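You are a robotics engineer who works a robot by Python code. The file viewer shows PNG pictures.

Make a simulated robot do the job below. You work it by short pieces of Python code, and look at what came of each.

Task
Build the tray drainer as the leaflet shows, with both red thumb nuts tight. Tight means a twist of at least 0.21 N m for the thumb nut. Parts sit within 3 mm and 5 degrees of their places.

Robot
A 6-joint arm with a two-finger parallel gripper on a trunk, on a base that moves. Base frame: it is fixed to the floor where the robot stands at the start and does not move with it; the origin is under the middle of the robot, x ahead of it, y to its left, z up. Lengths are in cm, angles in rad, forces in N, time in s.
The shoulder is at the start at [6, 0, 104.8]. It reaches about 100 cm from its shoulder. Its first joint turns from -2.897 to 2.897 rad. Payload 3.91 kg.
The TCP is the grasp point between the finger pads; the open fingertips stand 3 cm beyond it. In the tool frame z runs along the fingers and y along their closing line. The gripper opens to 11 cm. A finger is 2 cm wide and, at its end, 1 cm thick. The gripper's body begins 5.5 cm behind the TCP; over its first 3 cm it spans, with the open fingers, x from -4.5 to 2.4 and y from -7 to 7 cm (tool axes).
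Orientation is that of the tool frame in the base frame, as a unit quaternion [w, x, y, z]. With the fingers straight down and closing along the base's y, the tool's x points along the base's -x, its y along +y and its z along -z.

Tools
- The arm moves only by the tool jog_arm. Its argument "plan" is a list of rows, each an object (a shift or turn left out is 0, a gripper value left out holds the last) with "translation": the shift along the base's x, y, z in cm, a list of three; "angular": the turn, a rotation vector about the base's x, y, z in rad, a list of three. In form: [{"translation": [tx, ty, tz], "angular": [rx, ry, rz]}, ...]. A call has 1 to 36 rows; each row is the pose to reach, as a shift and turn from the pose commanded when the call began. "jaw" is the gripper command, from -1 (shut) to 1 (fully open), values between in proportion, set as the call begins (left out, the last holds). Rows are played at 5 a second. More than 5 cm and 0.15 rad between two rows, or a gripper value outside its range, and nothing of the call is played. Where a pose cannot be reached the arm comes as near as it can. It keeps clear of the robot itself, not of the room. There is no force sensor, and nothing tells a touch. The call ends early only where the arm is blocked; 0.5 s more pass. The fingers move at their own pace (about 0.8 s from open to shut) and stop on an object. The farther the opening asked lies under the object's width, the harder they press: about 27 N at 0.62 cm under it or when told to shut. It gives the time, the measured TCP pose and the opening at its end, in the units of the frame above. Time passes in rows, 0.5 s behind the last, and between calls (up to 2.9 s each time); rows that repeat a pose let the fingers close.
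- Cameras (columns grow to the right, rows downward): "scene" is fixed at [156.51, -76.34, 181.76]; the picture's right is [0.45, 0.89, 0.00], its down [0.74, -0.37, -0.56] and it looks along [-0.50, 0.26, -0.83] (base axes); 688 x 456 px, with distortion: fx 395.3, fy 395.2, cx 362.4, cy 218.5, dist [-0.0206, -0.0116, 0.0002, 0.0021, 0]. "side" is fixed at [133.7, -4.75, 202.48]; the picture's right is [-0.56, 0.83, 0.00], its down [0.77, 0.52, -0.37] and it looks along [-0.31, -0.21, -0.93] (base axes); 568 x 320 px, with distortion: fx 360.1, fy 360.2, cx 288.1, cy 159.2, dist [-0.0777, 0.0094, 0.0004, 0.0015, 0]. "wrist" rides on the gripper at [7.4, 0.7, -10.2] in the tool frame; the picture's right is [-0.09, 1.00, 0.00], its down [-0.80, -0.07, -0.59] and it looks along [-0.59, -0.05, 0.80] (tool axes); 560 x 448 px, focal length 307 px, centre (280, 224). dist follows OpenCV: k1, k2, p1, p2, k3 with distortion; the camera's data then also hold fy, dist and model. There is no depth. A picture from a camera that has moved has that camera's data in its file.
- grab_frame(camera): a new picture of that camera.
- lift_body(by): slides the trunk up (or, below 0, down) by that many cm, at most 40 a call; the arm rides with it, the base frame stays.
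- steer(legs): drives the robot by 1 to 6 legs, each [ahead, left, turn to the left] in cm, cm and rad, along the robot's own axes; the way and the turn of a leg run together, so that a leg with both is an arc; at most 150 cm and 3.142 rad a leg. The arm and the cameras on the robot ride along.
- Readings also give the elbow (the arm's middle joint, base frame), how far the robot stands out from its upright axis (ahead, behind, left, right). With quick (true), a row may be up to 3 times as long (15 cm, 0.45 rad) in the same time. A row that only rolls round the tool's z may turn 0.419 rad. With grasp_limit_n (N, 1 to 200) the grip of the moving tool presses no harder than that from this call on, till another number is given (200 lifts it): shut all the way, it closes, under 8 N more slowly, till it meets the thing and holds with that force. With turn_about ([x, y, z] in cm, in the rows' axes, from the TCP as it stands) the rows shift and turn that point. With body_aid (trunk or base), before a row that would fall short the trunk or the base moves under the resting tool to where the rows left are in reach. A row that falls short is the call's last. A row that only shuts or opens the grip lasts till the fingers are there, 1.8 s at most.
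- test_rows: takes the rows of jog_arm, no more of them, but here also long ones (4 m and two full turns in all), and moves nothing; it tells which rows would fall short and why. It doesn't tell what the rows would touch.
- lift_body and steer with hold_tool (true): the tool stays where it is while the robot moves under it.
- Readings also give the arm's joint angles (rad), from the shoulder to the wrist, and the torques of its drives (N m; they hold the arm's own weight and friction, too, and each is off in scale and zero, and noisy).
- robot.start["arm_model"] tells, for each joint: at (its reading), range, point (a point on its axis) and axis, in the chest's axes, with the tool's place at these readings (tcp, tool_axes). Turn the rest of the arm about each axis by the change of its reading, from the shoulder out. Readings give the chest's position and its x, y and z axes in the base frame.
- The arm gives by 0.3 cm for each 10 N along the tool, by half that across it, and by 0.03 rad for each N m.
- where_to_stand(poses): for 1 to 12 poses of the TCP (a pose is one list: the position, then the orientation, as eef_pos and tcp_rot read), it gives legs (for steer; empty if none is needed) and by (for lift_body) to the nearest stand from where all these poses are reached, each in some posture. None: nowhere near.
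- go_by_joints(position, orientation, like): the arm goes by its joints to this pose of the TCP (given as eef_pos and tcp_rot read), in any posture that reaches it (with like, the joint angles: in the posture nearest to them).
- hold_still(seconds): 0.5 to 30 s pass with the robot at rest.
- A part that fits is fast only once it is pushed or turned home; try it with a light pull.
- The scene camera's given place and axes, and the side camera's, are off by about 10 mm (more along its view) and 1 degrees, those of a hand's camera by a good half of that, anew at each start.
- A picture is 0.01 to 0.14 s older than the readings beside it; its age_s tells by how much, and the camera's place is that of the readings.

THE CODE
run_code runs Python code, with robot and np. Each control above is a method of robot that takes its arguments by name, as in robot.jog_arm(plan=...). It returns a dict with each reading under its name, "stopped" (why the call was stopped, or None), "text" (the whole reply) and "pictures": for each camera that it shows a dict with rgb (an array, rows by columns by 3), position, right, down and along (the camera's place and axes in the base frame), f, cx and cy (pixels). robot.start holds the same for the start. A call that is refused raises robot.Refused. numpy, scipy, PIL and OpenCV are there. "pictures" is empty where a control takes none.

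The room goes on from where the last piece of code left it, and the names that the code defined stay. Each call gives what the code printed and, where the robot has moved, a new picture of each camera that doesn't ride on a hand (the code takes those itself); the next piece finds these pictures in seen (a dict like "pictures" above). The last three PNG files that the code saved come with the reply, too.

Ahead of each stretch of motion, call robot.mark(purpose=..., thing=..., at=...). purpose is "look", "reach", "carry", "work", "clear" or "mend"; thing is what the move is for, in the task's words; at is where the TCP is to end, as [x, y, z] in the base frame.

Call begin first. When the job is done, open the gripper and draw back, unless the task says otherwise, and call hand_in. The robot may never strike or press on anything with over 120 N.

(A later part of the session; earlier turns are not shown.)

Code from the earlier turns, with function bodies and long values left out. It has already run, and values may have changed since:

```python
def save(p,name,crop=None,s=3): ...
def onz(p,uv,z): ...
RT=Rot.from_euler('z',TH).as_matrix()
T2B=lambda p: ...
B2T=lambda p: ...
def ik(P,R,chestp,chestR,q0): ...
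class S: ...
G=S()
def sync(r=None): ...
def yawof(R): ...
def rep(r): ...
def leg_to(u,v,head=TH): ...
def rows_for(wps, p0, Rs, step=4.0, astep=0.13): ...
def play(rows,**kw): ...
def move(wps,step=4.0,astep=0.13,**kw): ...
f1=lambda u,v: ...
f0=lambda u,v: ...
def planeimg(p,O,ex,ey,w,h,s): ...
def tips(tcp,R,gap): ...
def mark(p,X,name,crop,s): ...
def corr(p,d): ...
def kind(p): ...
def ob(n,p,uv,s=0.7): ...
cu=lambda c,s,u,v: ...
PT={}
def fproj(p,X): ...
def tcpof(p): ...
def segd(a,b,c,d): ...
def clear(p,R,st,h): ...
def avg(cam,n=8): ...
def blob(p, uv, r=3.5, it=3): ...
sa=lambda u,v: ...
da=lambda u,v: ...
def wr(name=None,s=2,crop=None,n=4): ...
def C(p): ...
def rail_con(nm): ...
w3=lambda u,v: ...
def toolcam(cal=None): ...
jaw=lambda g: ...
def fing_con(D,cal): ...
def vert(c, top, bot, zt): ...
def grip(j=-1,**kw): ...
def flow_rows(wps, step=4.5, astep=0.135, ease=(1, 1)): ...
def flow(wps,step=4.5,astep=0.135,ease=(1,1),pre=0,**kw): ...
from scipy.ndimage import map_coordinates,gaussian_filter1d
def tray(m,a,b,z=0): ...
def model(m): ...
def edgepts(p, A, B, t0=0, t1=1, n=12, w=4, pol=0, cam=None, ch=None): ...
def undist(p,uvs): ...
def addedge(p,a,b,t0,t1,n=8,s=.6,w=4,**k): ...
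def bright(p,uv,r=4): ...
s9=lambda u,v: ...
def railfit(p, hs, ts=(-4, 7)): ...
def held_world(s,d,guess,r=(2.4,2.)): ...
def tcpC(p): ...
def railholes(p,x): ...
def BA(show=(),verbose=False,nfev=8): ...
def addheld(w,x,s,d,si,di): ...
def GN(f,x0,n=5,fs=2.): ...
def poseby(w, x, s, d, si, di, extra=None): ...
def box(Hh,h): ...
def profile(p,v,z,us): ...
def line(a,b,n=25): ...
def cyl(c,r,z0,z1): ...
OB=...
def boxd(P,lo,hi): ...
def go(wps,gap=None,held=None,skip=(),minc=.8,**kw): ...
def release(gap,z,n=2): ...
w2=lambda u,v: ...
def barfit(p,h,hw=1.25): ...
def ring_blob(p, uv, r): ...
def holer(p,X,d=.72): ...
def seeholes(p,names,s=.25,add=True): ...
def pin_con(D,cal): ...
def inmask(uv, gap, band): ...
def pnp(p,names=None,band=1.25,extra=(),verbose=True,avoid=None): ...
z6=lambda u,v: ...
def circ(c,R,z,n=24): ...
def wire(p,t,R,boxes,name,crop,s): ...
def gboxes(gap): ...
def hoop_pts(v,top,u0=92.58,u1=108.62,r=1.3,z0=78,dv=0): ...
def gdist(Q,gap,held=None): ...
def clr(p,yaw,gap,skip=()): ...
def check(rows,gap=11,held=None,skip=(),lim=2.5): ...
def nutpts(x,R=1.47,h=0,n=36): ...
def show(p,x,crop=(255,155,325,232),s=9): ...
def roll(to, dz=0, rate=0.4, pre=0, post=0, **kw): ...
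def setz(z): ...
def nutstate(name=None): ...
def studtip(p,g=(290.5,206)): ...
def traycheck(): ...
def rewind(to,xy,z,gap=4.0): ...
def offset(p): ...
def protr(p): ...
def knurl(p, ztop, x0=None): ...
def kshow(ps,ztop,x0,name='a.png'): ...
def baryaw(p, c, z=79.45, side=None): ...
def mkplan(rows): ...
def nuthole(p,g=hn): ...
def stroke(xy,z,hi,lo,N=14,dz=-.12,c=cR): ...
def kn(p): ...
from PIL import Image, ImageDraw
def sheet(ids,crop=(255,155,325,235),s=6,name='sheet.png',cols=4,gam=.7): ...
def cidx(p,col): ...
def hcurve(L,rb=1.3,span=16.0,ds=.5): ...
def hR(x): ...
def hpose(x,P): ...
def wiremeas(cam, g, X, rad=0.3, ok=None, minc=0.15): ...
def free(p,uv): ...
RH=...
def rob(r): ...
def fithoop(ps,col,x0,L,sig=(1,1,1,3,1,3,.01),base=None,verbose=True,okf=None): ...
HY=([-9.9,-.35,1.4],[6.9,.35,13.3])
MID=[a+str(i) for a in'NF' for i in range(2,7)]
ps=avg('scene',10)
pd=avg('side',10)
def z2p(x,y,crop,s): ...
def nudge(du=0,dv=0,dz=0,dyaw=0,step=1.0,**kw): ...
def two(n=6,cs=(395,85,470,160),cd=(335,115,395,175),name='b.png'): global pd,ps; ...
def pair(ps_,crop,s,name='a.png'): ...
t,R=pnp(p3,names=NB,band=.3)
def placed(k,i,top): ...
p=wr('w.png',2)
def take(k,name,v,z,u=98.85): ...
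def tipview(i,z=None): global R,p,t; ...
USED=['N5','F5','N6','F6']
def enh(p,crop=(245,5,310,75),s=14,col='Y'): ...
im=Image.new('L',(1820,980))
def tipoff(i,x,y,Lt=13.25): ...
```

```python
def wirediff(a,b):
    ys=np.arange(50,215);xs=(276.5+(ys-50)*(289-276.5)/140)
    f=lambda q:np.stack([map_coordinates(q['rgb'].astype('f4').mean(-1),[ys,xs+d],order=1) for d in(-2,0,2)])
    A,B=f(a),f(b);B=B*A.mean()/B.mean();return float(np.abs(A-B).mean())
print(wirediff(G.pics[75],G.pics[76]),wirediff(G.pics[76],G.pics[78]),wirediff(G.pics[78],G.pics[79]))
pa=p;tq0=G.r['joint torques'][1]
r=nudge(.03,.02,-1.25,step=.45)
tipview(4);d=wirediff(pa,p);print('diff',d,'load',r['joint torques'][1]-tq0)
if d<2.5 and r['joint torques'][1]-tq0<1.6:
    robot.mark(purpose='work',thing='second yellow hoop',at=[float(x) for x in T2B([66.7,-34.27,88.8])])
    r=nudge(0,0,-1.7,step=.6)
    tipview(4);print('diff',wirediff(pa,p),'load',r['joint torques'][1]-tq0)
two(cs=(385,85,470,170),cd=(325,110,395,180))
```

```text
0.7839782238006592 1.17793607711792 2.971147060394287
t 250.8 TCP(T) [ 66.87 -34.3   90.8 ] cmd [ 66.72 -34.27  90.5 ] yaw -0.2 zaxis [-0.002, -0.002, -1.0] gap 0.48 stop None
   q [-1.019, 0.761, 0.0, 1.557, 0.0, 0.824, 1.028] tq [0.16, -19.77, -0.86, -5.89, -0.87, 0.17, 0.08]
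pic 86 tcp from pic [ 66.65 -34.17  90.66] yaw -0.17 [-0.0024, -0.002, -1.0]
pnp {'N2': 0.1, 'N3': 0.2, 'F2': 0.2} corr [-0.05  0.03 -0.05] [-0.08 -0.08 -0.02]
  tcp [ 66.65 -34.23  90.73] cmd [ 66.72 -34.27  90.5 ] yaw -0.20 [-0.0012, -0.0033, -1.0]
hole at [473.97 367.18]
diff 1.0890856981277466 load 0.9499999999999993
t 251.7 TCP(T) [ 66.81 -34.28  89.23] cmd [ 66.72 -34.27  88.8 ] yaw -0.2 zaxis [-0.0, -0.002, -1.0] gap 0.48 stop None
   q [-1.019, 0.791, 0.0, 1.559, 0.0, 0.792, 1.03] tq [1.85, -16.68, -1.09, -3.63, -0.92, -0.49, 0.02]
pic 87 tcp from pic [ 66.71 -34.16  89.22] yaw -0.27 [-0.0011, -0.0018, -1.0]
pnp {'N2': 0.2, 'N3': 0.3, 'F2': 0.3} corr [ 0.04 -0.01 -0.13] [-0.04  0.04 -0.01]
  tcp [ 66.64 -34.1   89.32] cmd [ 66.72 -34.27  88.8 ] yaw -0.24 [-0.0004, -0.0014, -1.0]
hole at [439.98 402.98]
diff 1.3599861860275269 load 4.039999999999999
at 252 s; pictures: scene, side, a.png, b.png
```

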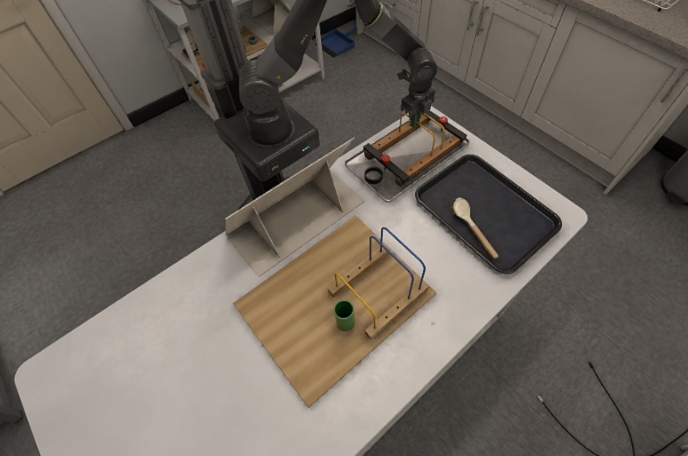

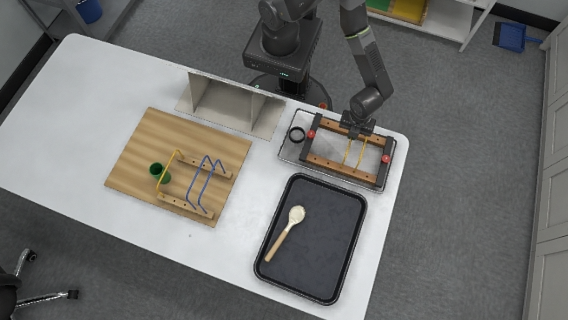

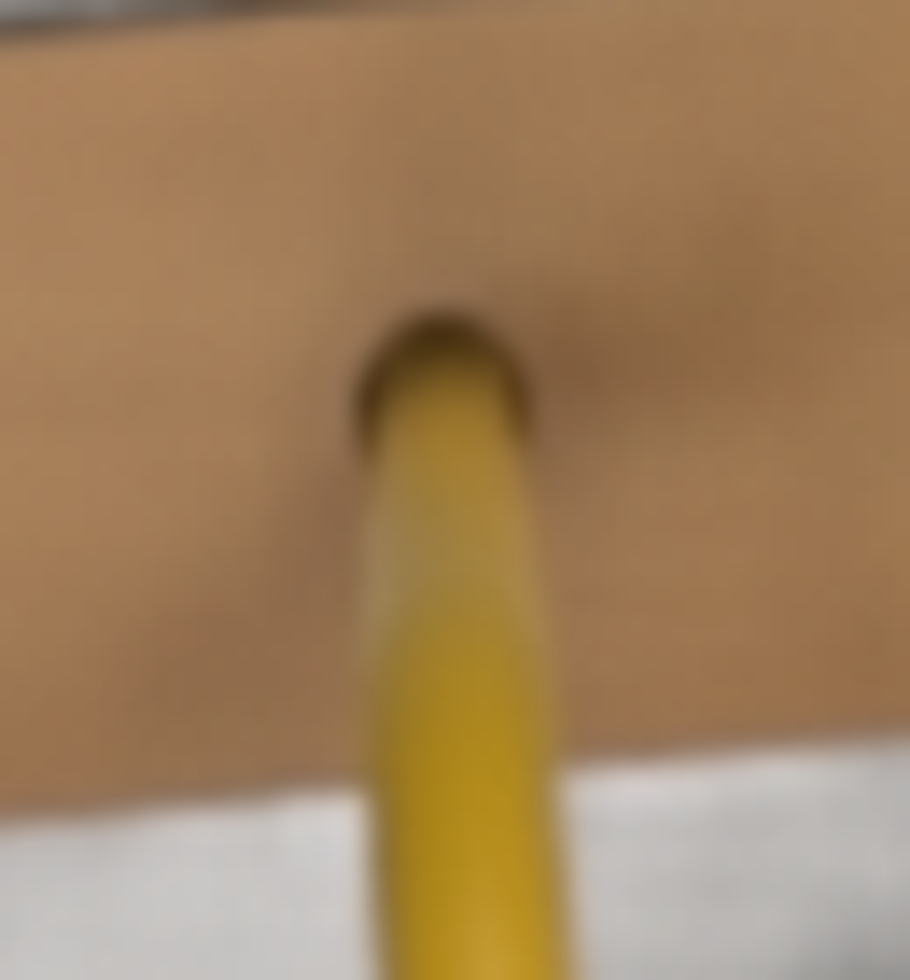

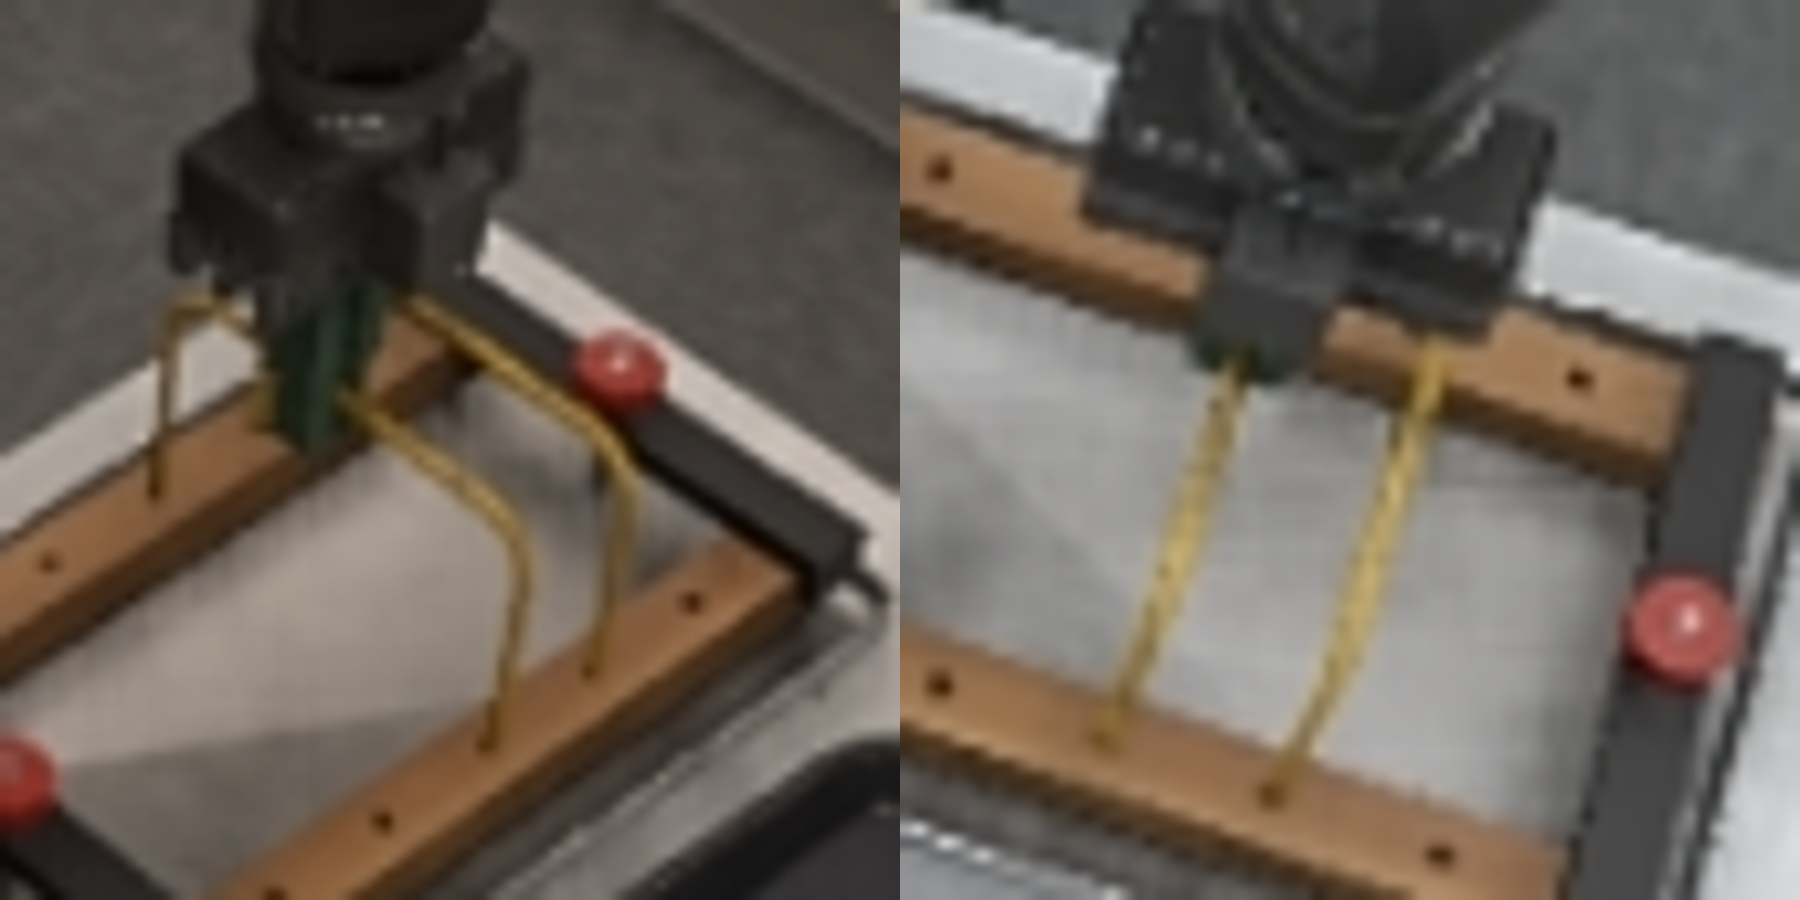

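```python
placed('P4',4,87.7)
robot.mark(purpose='clear',thing='second yellow hoop',at=[float(x) for x in T2B([66.7,-34.3,93])])
release(2.2,89.2,n=1)
robot.mark(purpose='reach',thing='third yellow hoop',at=[float(x) for x in T2B([98.85,-90.72,89.05])])
r=go([(66.72,-34.3,92.5,-.3),(74,-45,97,-.3),(89,-69,98.8,-.3),(97,-85,97.8,-.3),(98.85,-90.7,92.5,-.3),(98.85,-90.72,89.05,-.3)],gap=2.2,minc=.6)
p=wr('w.png',2)
x,X=fithoop([p],'Y',[100.55,-90.7,87.4,-.3,0,0,2.2],8.7,sig=(.3,.3,.05,.4,.1,1.5,.01),base=RH['Y3'])
two(cs=(385,85,470,170),cd=(325,110,395,180))
for v in(-29.2,-34.2): x,X=fithoop([ps,pd],'Y',[68.1,v,87.7,-.3,0,0,2.2],9,sig=(.1,.1,.5,.3,1,1.5,.01))
```

```text
t 252.7 TCP(T) [ 66.83 -34.17  89.29] cmd [ 66.72 -34.27  89.2 ] yaw -0.2 zaxis [0.002, -0.002, -1.0] gap 2.18 stop None
   q [-1.019, 0.789, 0.0, 1.559, -0.002, 0.794, 1.03] tq [-0.06, -20.9, -1.31, -4.81, -0.72, -0.1, 0.09]
rows 18 near: {('P4', 'f1'): (0.7, 0), ('P4', 'f2'): (0.9, 0), ('P4', 'f1u'): (2.4, 0), ('Y3', 'f1'): (0.8, 17), ('Y3', 'f2'): (0.8, 17), ('cup', 'f2'): (0.8, 17), ('Y3', 'f1u'): (1.7, 17), ('Y3', 'f2u'): (1.8, 17)}
t 257.1 TCP(T) [ 98.94 -90.56  89.23] cmd [ 98.85 -90.72  89.05] yaw -0.2 zaxis [0.002, -0.002, -1.0] gap 2.18 stop None
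   q [0.178, 1.058, 0.0, 0.972, -0.002, 1.11, -0.168] tq [0.03, -27.04, -0.97, -7.19, -1.0, -0.06, 0.09]
pic 88 tcp from pic [ 98.88 -90.59  89.19] yaw -0.18 [-0.0026, -0.0028, -1.0]
Y centre [100.53 -90.58  87.4 ] yaw,pitch,lean,rb [-0.41  0.   -0.43  2.2 ] n [43] rms 0.28 w [0.52]
Y centre [ 68.08 -29.18  87.89] yaw,pitch,lean,rb [-0.24  0.18 -0.3   2.2 ] n [46, 34] rms 0.16 w [1.06, 1.09]
Y centre [ 68.1  -34.19  87.93] yaw,pitch,lean,rb [-0.25 -0.18 -0.15  2.2 ] n [46, 34] rms 0.12 w [1.07, 1.09]
at 257 s; pictures: scene, side, w.png, b.png
```

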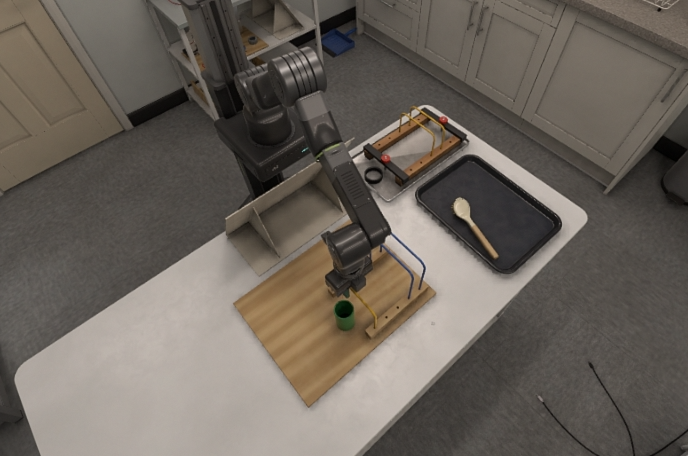

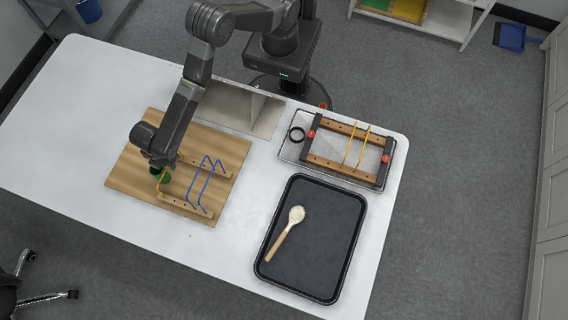

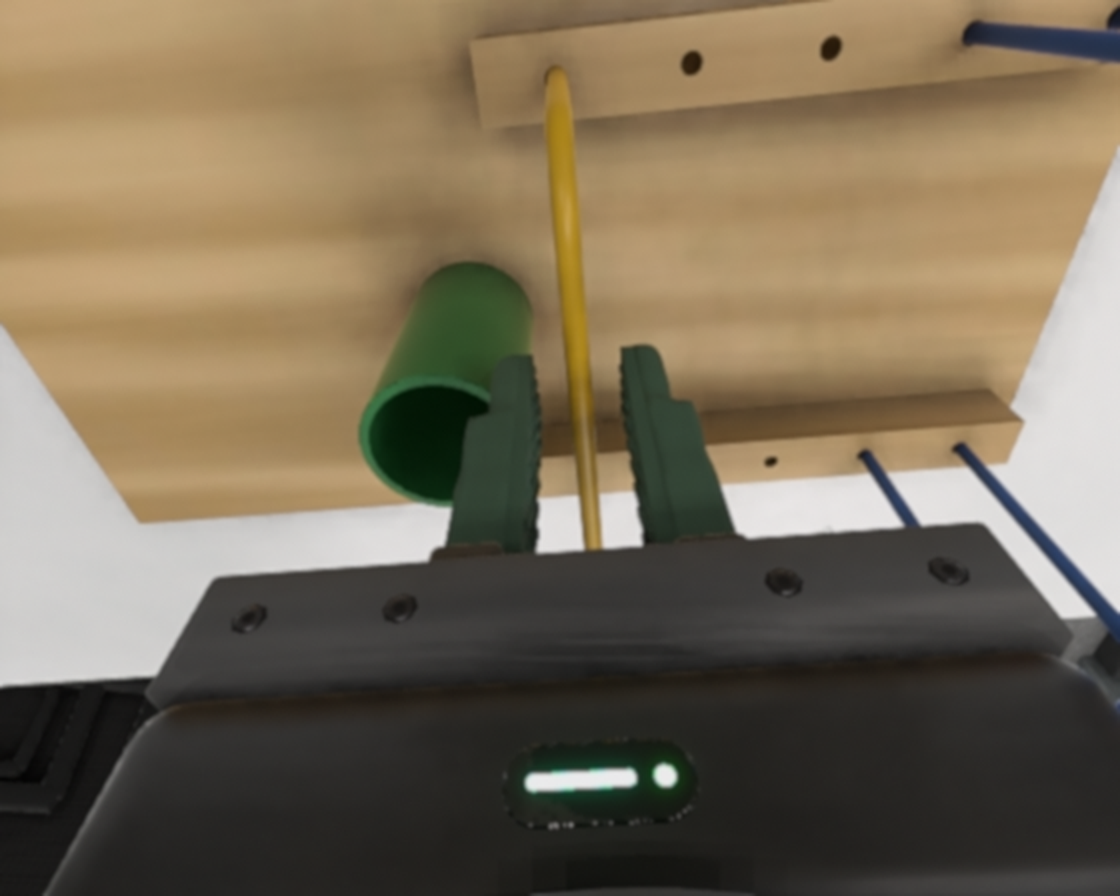

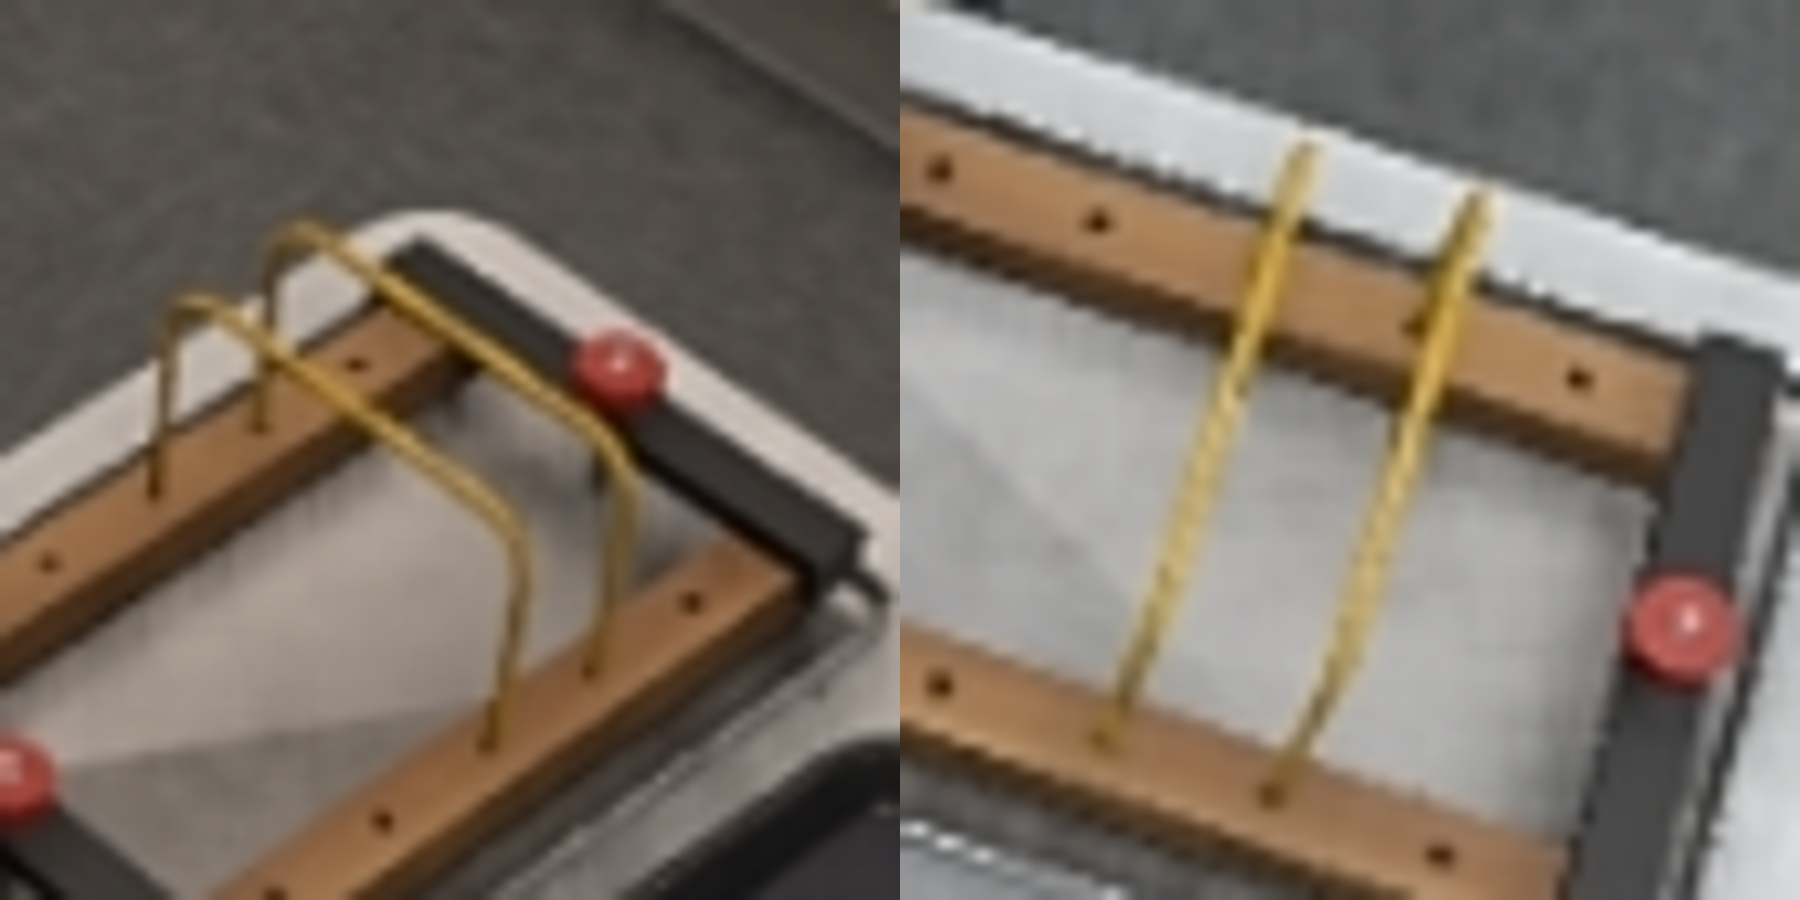

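```python
r=grip(grasp_limit_n=26);assert .35<r['finger_gap']<.7
del OB['Y3'];pg=wr(None);print(PT['N3'],PT['F3'])
HY=([-10.1,-.35,1.4],[6.8,.35,13.5])
robot.mark(purpose='carry',thing='third yellow hoop',at=[float(x) for x in T2B([66.45,-39.28,92.1])])
r=go([(98.85,-90.7,93,-.3),(98.5,-90,101,-.3),(95.5,-82.5,108.4,-.3),(88.5,-69.5,108.2,-.3),(75,-49,102,-.3),(67,-40.3,96.5,-.3),(66.45,-39.28,92.1,-.3)],held=HY,skip=('rack',),minc=.7)
USED=['N5','F5','N4','F4','N6','F6']
p=wr(None);t,R=pnp(p,names=['N2','F2'],band=.1);save(p,'w.png',None,2)
save(p,'a.png',(245,5,310,75),14);print('hole at',(fproj(C(p),T2B(PT['N3']))-[245,5]+.5)*14)
two(cs=(375,90,460,175),cd=(315,110,385,180))
```

```text
t 257.9 TCP(T) [ 98.96 -90.55  89.25] cmd [ 98.85 -90.72  89.05] yaw -0.1 zaxis [0.0, 0.0, -1.0] gap 0.5 stop None
   q [0.176, 1.059, 0.0, 0.97, -0.002, 1.112, -0.166] tq [0.44, -26.92, -0.87, -7.32, -0.92, 0.06, 0.05]
pic 89 tcp from pic [ 98.9  -90.57  89.21] yaw -0.20 [-0.0037, -0.0024, -1.0]
[ 60.01 -39.17  78.25] [ 76.04 -39.24  78.26]
rows 20 near: {('cup', 'f2'): (2.0, 0), ('cup', 'held'): (1.2, 0), ('B2', 'held'): (2.3, 6), ('B1', 'held'): (2.2, 8)}
t 262.5 TCP(T) [ 66.61 -39.02  92.35] cmd [ 66.45 -39.28  92.1 ] yaw -0.1 zaxis [-0.0, -0.002, -1.0] gap 0.5 stop None
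   q [-0.969, 0.672, 0.0, 1.667, 0.0, 0.803, 0.979] tq [0.11, -18.89, -1.24, -5.74, -0.87, 0.1, 0.04]
pic 90 tcp from pic [ 66.49 -39.1   92.24] yaw -0.19 [-0.0027, -0.0004, -1.0]
pnp {'N2': 0.1} corr [ 0.06 -0.04 -0.01] [0.04 0.04 0.04]
  tcp [ 66.45 -39.03  92.22] cmd [ 66.45 -39.28  92.1 ] yaw -0.20 [-0.0034, 0.0006, -1.0]
hole at [425.97 390.59]
at 263 s; pictures: scene, side, w.png, a.png, b.png
```

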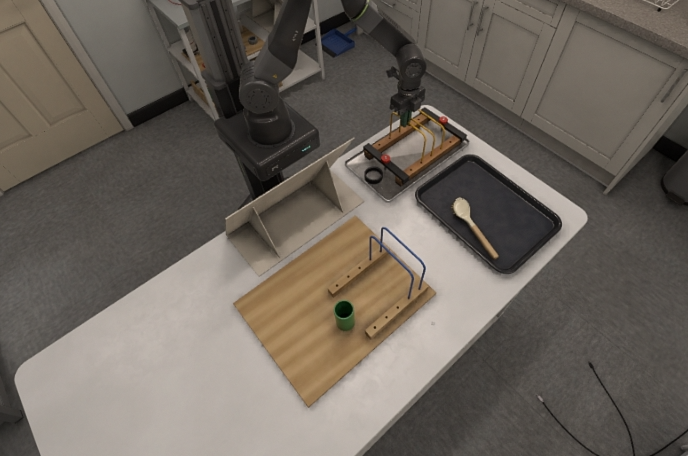

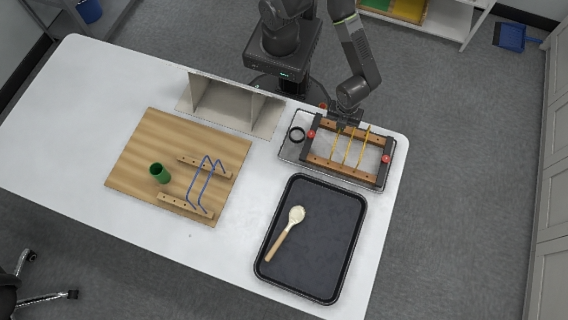

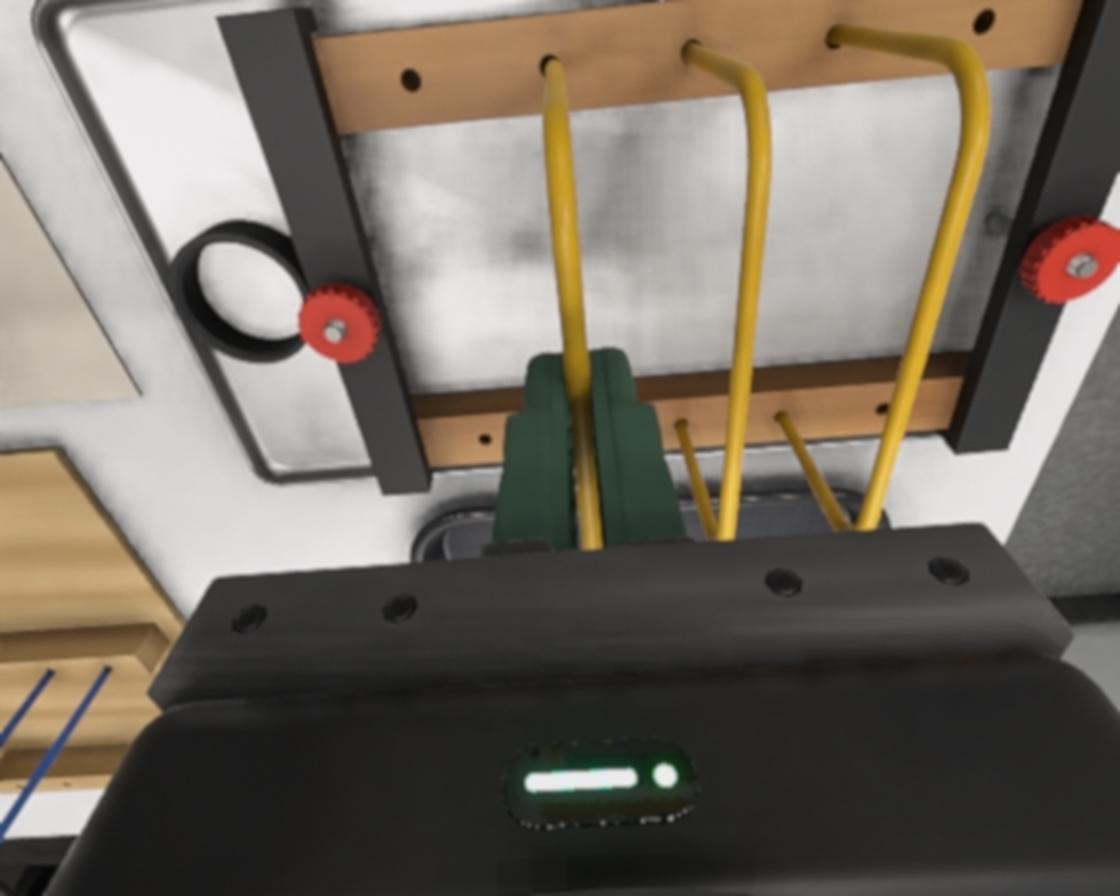

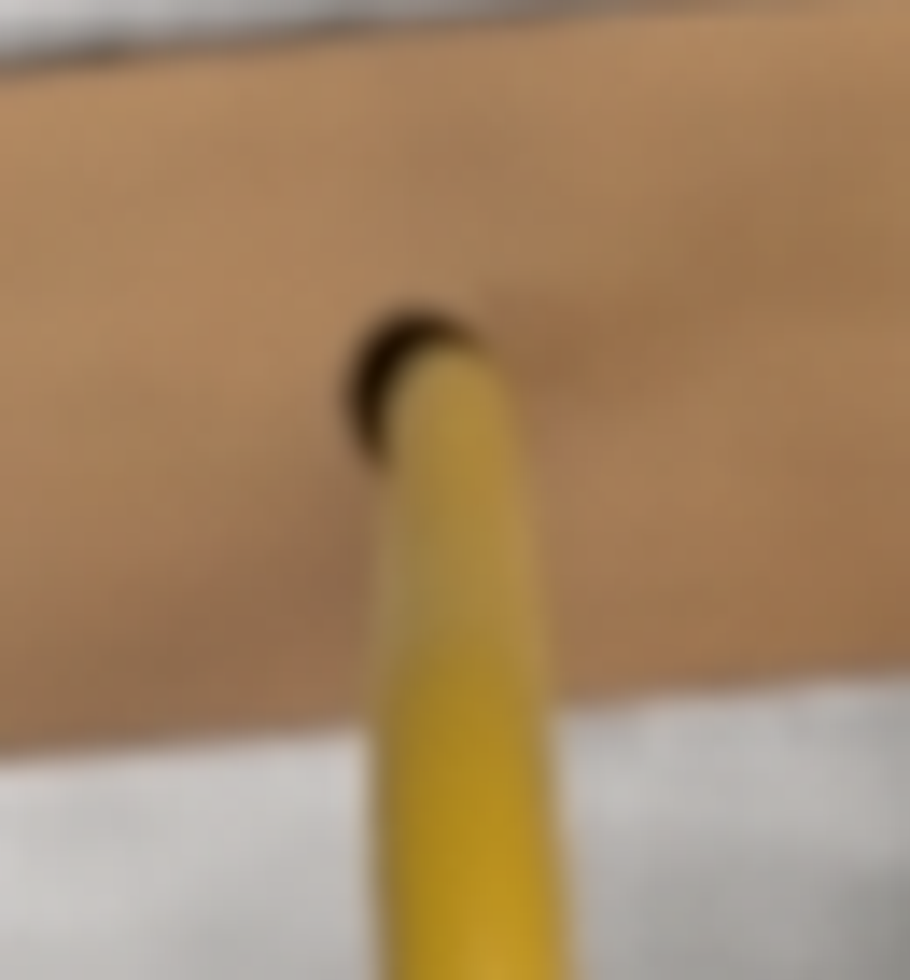

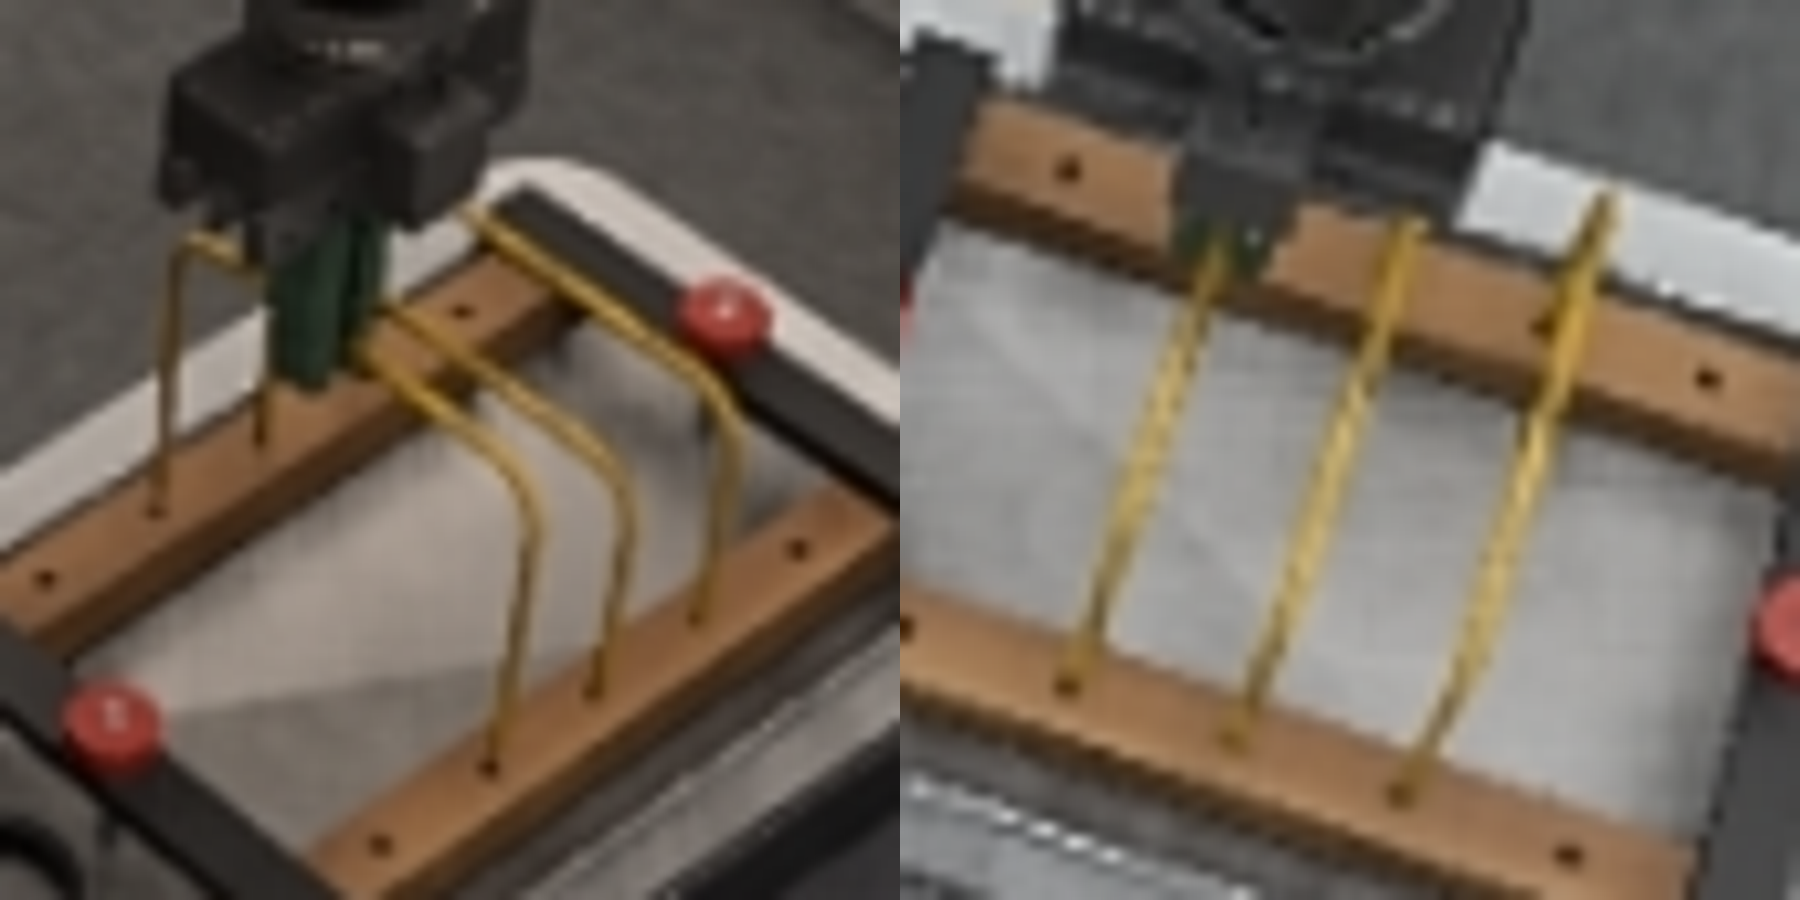

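```python
def tipview(i,names):
    global p,t,R
    p=wr(None)
    t,R=pnp(p,names=names,band=.1)
    save(p,'a.png',(245,5,310,75),14)
    print('hole at',(fproj(C(p),T2B(PT['N%d'%i]))-[245,5]+.5)*14)
nudge(0,-.14,-.25)
tipview(3,['N2','F2'])
```

```text
t 263.7 TCP(T) [ 66.56 -39.39  91.96] cmd [ 66.45 -39.42  91.85] yaw -0.1 zaxis [-0.0, -0.002, -1.0] gap 0.5 stop None
   q [-0.967, 0.675, 0.0, 1.677, 0.0, 0.789, 0.976] tq [1.03, -18.6, -0.77, -5.26, -0.86, 0.0, 0.01]
pic 91 tcp from pic [ 66.4  -39.25  92.02] yaw -0.24 [-0.0024, -0.0018, -1.0]
pnp {'N2': 0.0} corr [-0.03 -0.   -0.01] [ 0.01 -0.03 -0.01]
  tcp [ 66.39 -39.28  92.03] cmd [ 66.45 -39.42  91.85] yaw -0.24 [-0.0026, -0.0023, -1.0]
hole at [483.39 400.61]
at 264 s; pictures: scene, side, a.png
```

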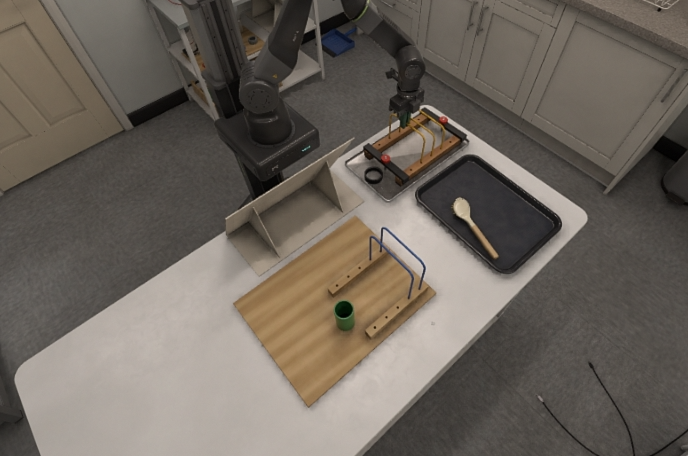

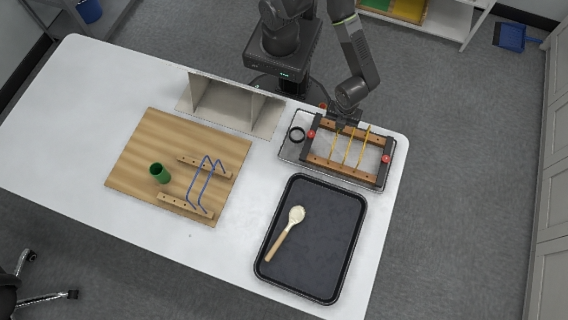

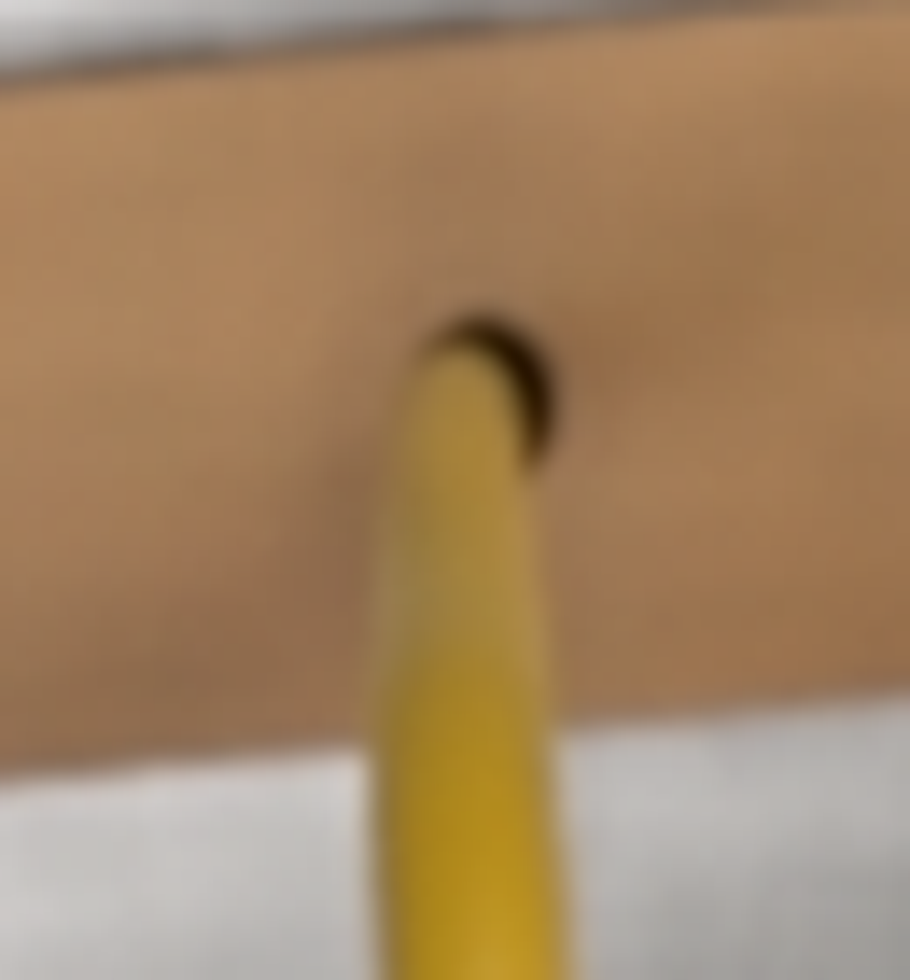

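```python
pa=p;tq0=-18.8
rows=[(G.p+RT@np.array([0,.07,dz]),G.R) for dz in(-.1,-.45,-.85,-1.25)]
r=play(rows)
tipview(3,['N2','F2']);d=wirediff(pa,p);print('diff',d,'load',r['joint torques'][1]-tq0)
if d<2.5 and r['joint torques'][1]-tq0<1.6:
    robot.mark(purpose='work',thing='third yellow hoop',at=[float(x) for x in T2B([66.45,-39.33,88.95])])
    r=nudge(0,0.02,-1.65,step=.6)
    tipview(3,['N2','F2']);print('diff',wirediff(pa,p),'load',r['joint torques'][1]-tq0)
two(cs=(375,90,460,175),cd=(315,110,385,180))
```

```text
t 265.0 TCP(T) [ 66.54 -39.23  90.72] cmd [ 66.45 -39.35  90.6 ] yaw -0.1 zaxis [-0.0, -0.002, -1.0] gap 0.5 stop None
   q [-0.967, 0.705, 0.0, 1.681, 0.0, 0.757, 0.977] tq [0.46, -18.51, -1.24, -5.17, -0.65, -0.12, 0.01]
pic 92 tcp from pic [ 66.49 -39.18  90.65] yaw -0.15 [-0.0041, -0.002, -1.0]
pnp {'N2': 0.0} corr [ 0.03 -0.04 -0.01] [0.04 0.02 0.02]
  tcp [ 66.44 -39.14  90.63] cmd [ 66.45 -39.35  90.6 ] yaw -0.16 [-0.0048, -0.0014, -1.0]
hole at [455.82 425.27]
diff 1.122552514076233 load 0.28999999999999915
t 265.9 TCP(T) [ 66.67 -39.11  89.38] cmd [ 66.45 -39.33  88.95] yaw -0.1 zaxis [0.002, -0.002, -1.0] gap 0.5 stop None
   q [-0.969, 0.733, 0.0, 1.681, 0.0, 0.728, 0.979] tq [-0.65, -14.4, -1.04, -2.8, 0.04, 0.16, 0.07]
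pic 93 tcp from pic [ 66.61 -38.99  89.35] yaw -0.19 [-0.002, -0.0013, -1.0]
pnp {'N2': 0.1} corr [-0.02 -0.1  -0.05] [ 0.09 -0.03  0.  ]
  tcp [ 66.48 -39.01  89.31] cmd [ 66.45 -39.33  88.95] yaw -0.22 [-0.0036, -0.0015, -1.0]
hole at [422.69 446.07]
diff 1.2424876689910889 load 4.4
at 266 s; pictures: scene, side, a.png, b.png
```

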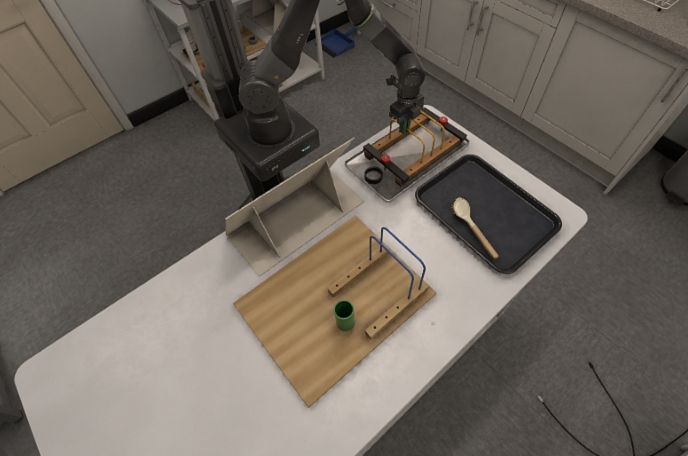

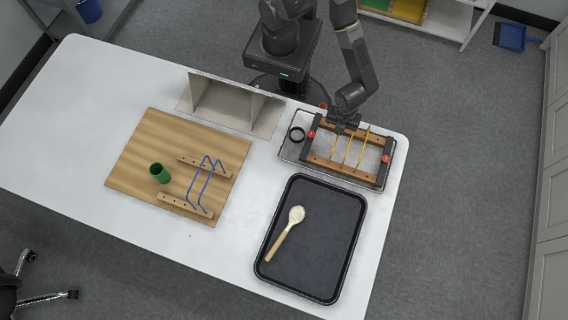

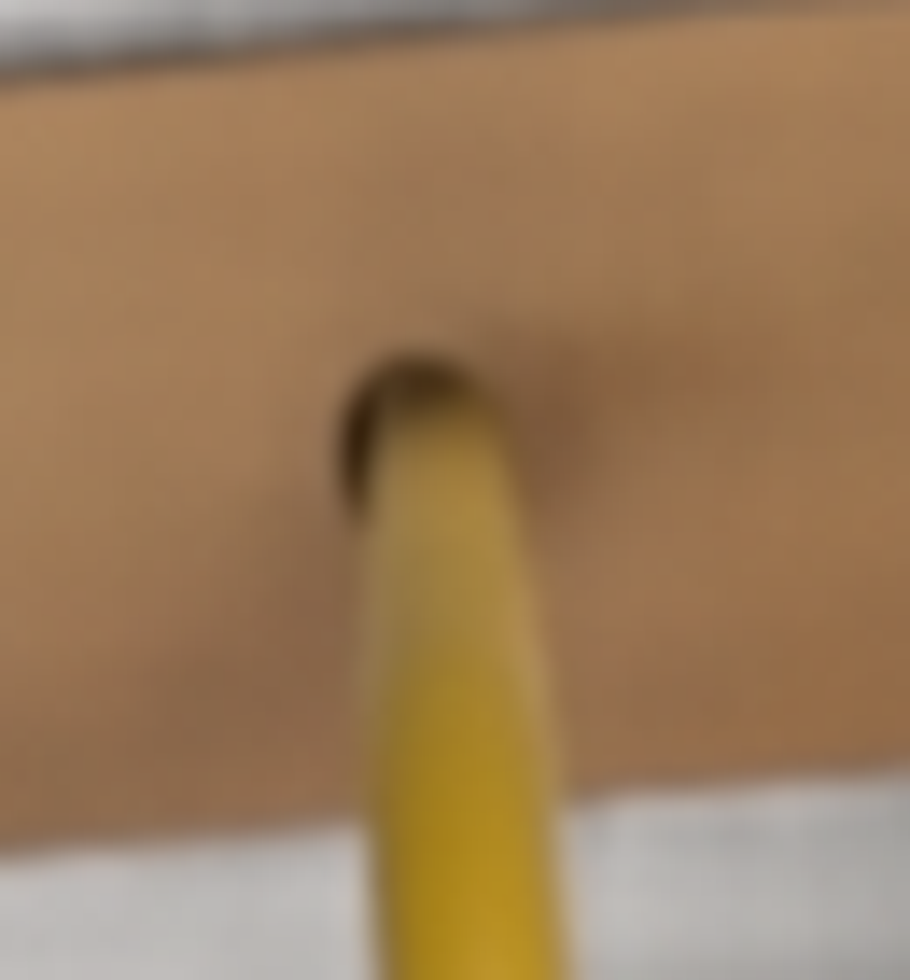

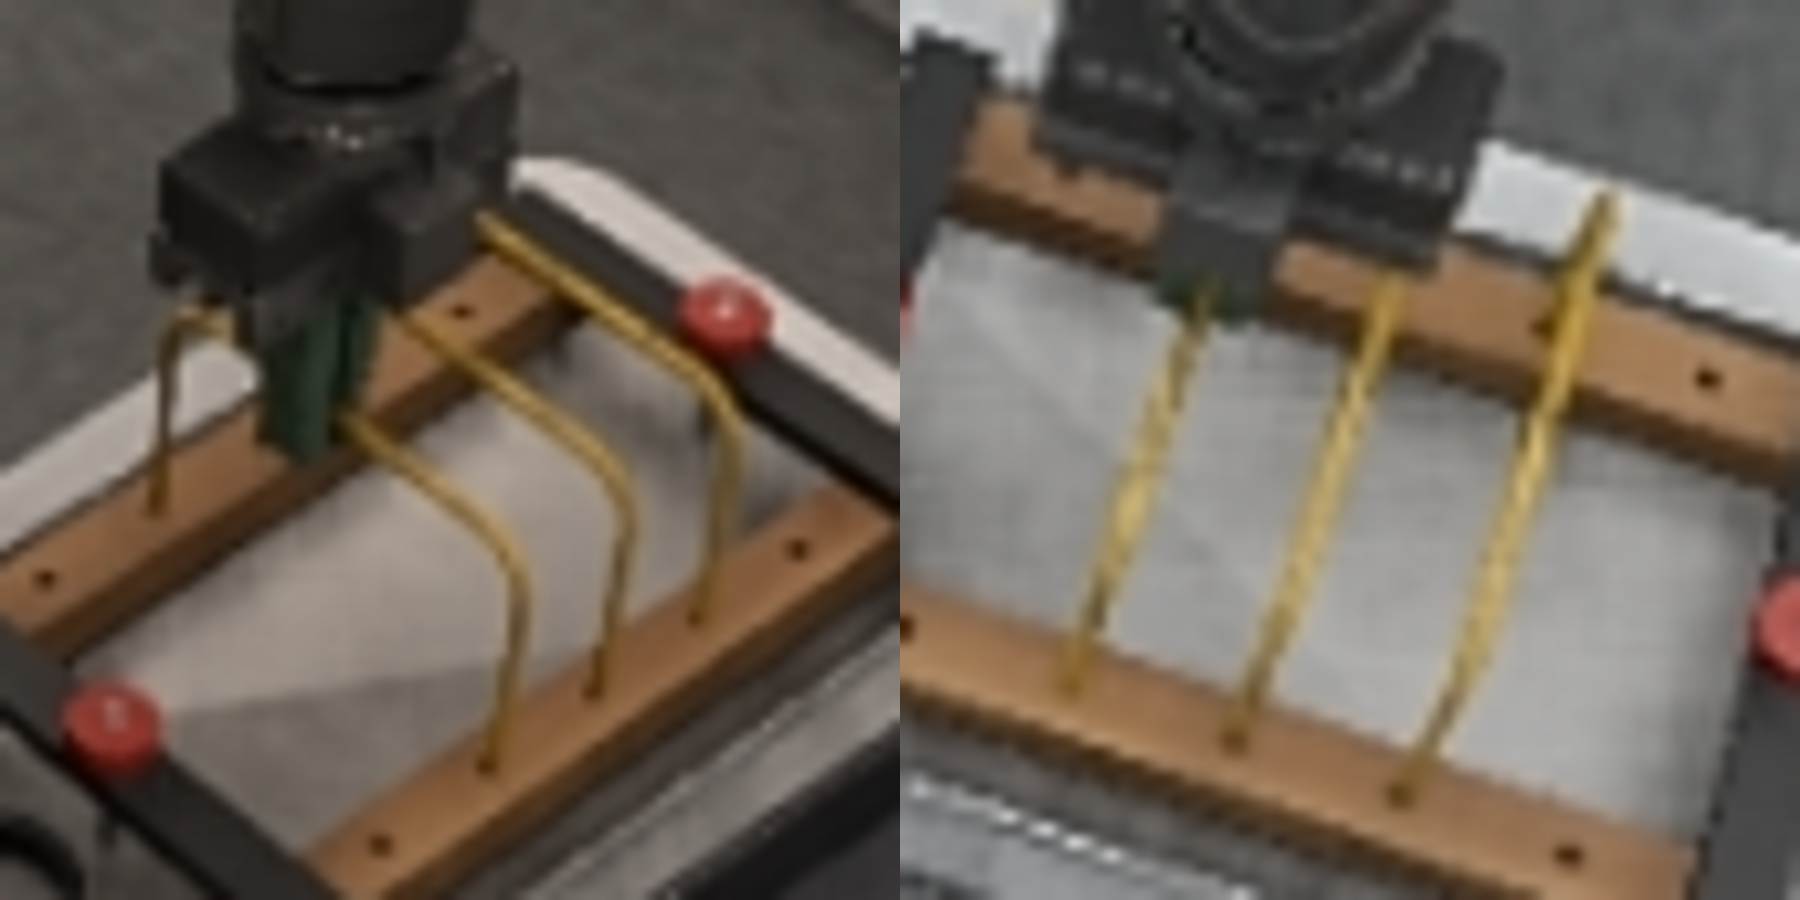

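```python
placed('P3',3,87.8)
robot.mark(purpose='clear',thing='third yellow hoop',at=[float(x) for x in T2B([66.5,-39.3,93])])
release(2.6,89.3,n=1)
robot.mark(purpose='reach',thing='first blue hoop',at=[float(x) for x in T2B([98.85,-73.66,94.05])])
r=go([(66.5,-39.35,92.5,-.3),(76,-48,97.5,-.3),(92,-66,99.5,-.3),(98.6,-73.4,97.5,-.3),(98.85,-73.66,94.05,-.3)],gap=2.6,minc=.6)
p=wr('w.png',2)
x,X=fithoop([p],'B',[100.57,-73.55,92.4,-.3,0,0,2.2],13.7,sig=(.3,.3,.05,.4,.1,1.5,.01),base=RH['B1'])
two(cs=(375,90,460,175),cd=(315,110,385,180))
for v in(-29.2,-34.2,-39.2): x,X=fithoop([ps,pd],'Y',[68.1,v,87.7,-.3,0,0,2.2],9,sig=(.1,.1,.5,.3,1,1.5,.01))
```

```text
t 266.7 TCP(T) [ 66.6  -39.31  89.3 ] cmd [ 66.45 -39.33  89.3 ] yaw -0.1 zaxis [-0.0, -0.002, -1.0] gap 2.59 stop None
   q [-0.969, 0.731, 0.0, 1.684, 0.0, 0.726, 0.977] tq [0.08, -19.31, -1.09, -4.41, -0.78, 0.04, 0.13]
rows 14 near: {('P3', 'f1'): (0.9, 0), ('P3', 'f2'): (1.1, 0), ('P3', 'f1u'): (2.5, 0), ('B1', 'f2'): (1.1, 13), ('B1', 'f1'): (0.8, 13), ('B2', 'f2'): (1.5, 13), ('B1', 'f1u'): (1.8, 13), ('B1', 'f2u'): (2.0, 13), ('B2', 'f2u'): (1.9, 13)}
t 270.7 TCP(T) [ 99.09 -73.38  93.91] cmd [ 98.85 -73.66  94.05] yaw -0.1 zaxis [-0.0, -0.002, -1.0] gap 2.59 stop None
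   q [-0.089, 0.949, 0.0, 1.044, -0.002, 1.148, 0.099] tq [0.0, -25.69, -1.19, -7.63, -0.98, -0.06, -0.02]
pic 94 tcp from pic [ 99.04 -73.57  93.93] yaw -0.15 [-0.0035, -0.0013, -1.0]
B centre [100.54 -73.94  92.39] yaw,pitch,lean,rb [-0.91 -0.03  0.14  2.2 ] n [58] rms 0.77 w [0.54]
Y centre [ 68.08 -29.18  87.89] yaw,pitch,lean,rb [-0.25  0.17 -0.32  2.2 ] n [46, 34] rms 0.16 w [1.07, 1.09]
Y centre [ 68.1  -34.22  87.9 ] yaw,pitch,lean,rb [-0.25 -0.21 -0.12  2.2 ] n [42, 34] rms 0.13 w [1.07, 1.09]
Y centre [ 68.1  -38.99  88.04] yaw,pitch,lean,rb [-0.24 -0.07  0.12  2.2 ] n [12, 34] rms 0.21 w [1.05, 1.08]
at 271 s; pictures: scene, side, w.png, b.png
```

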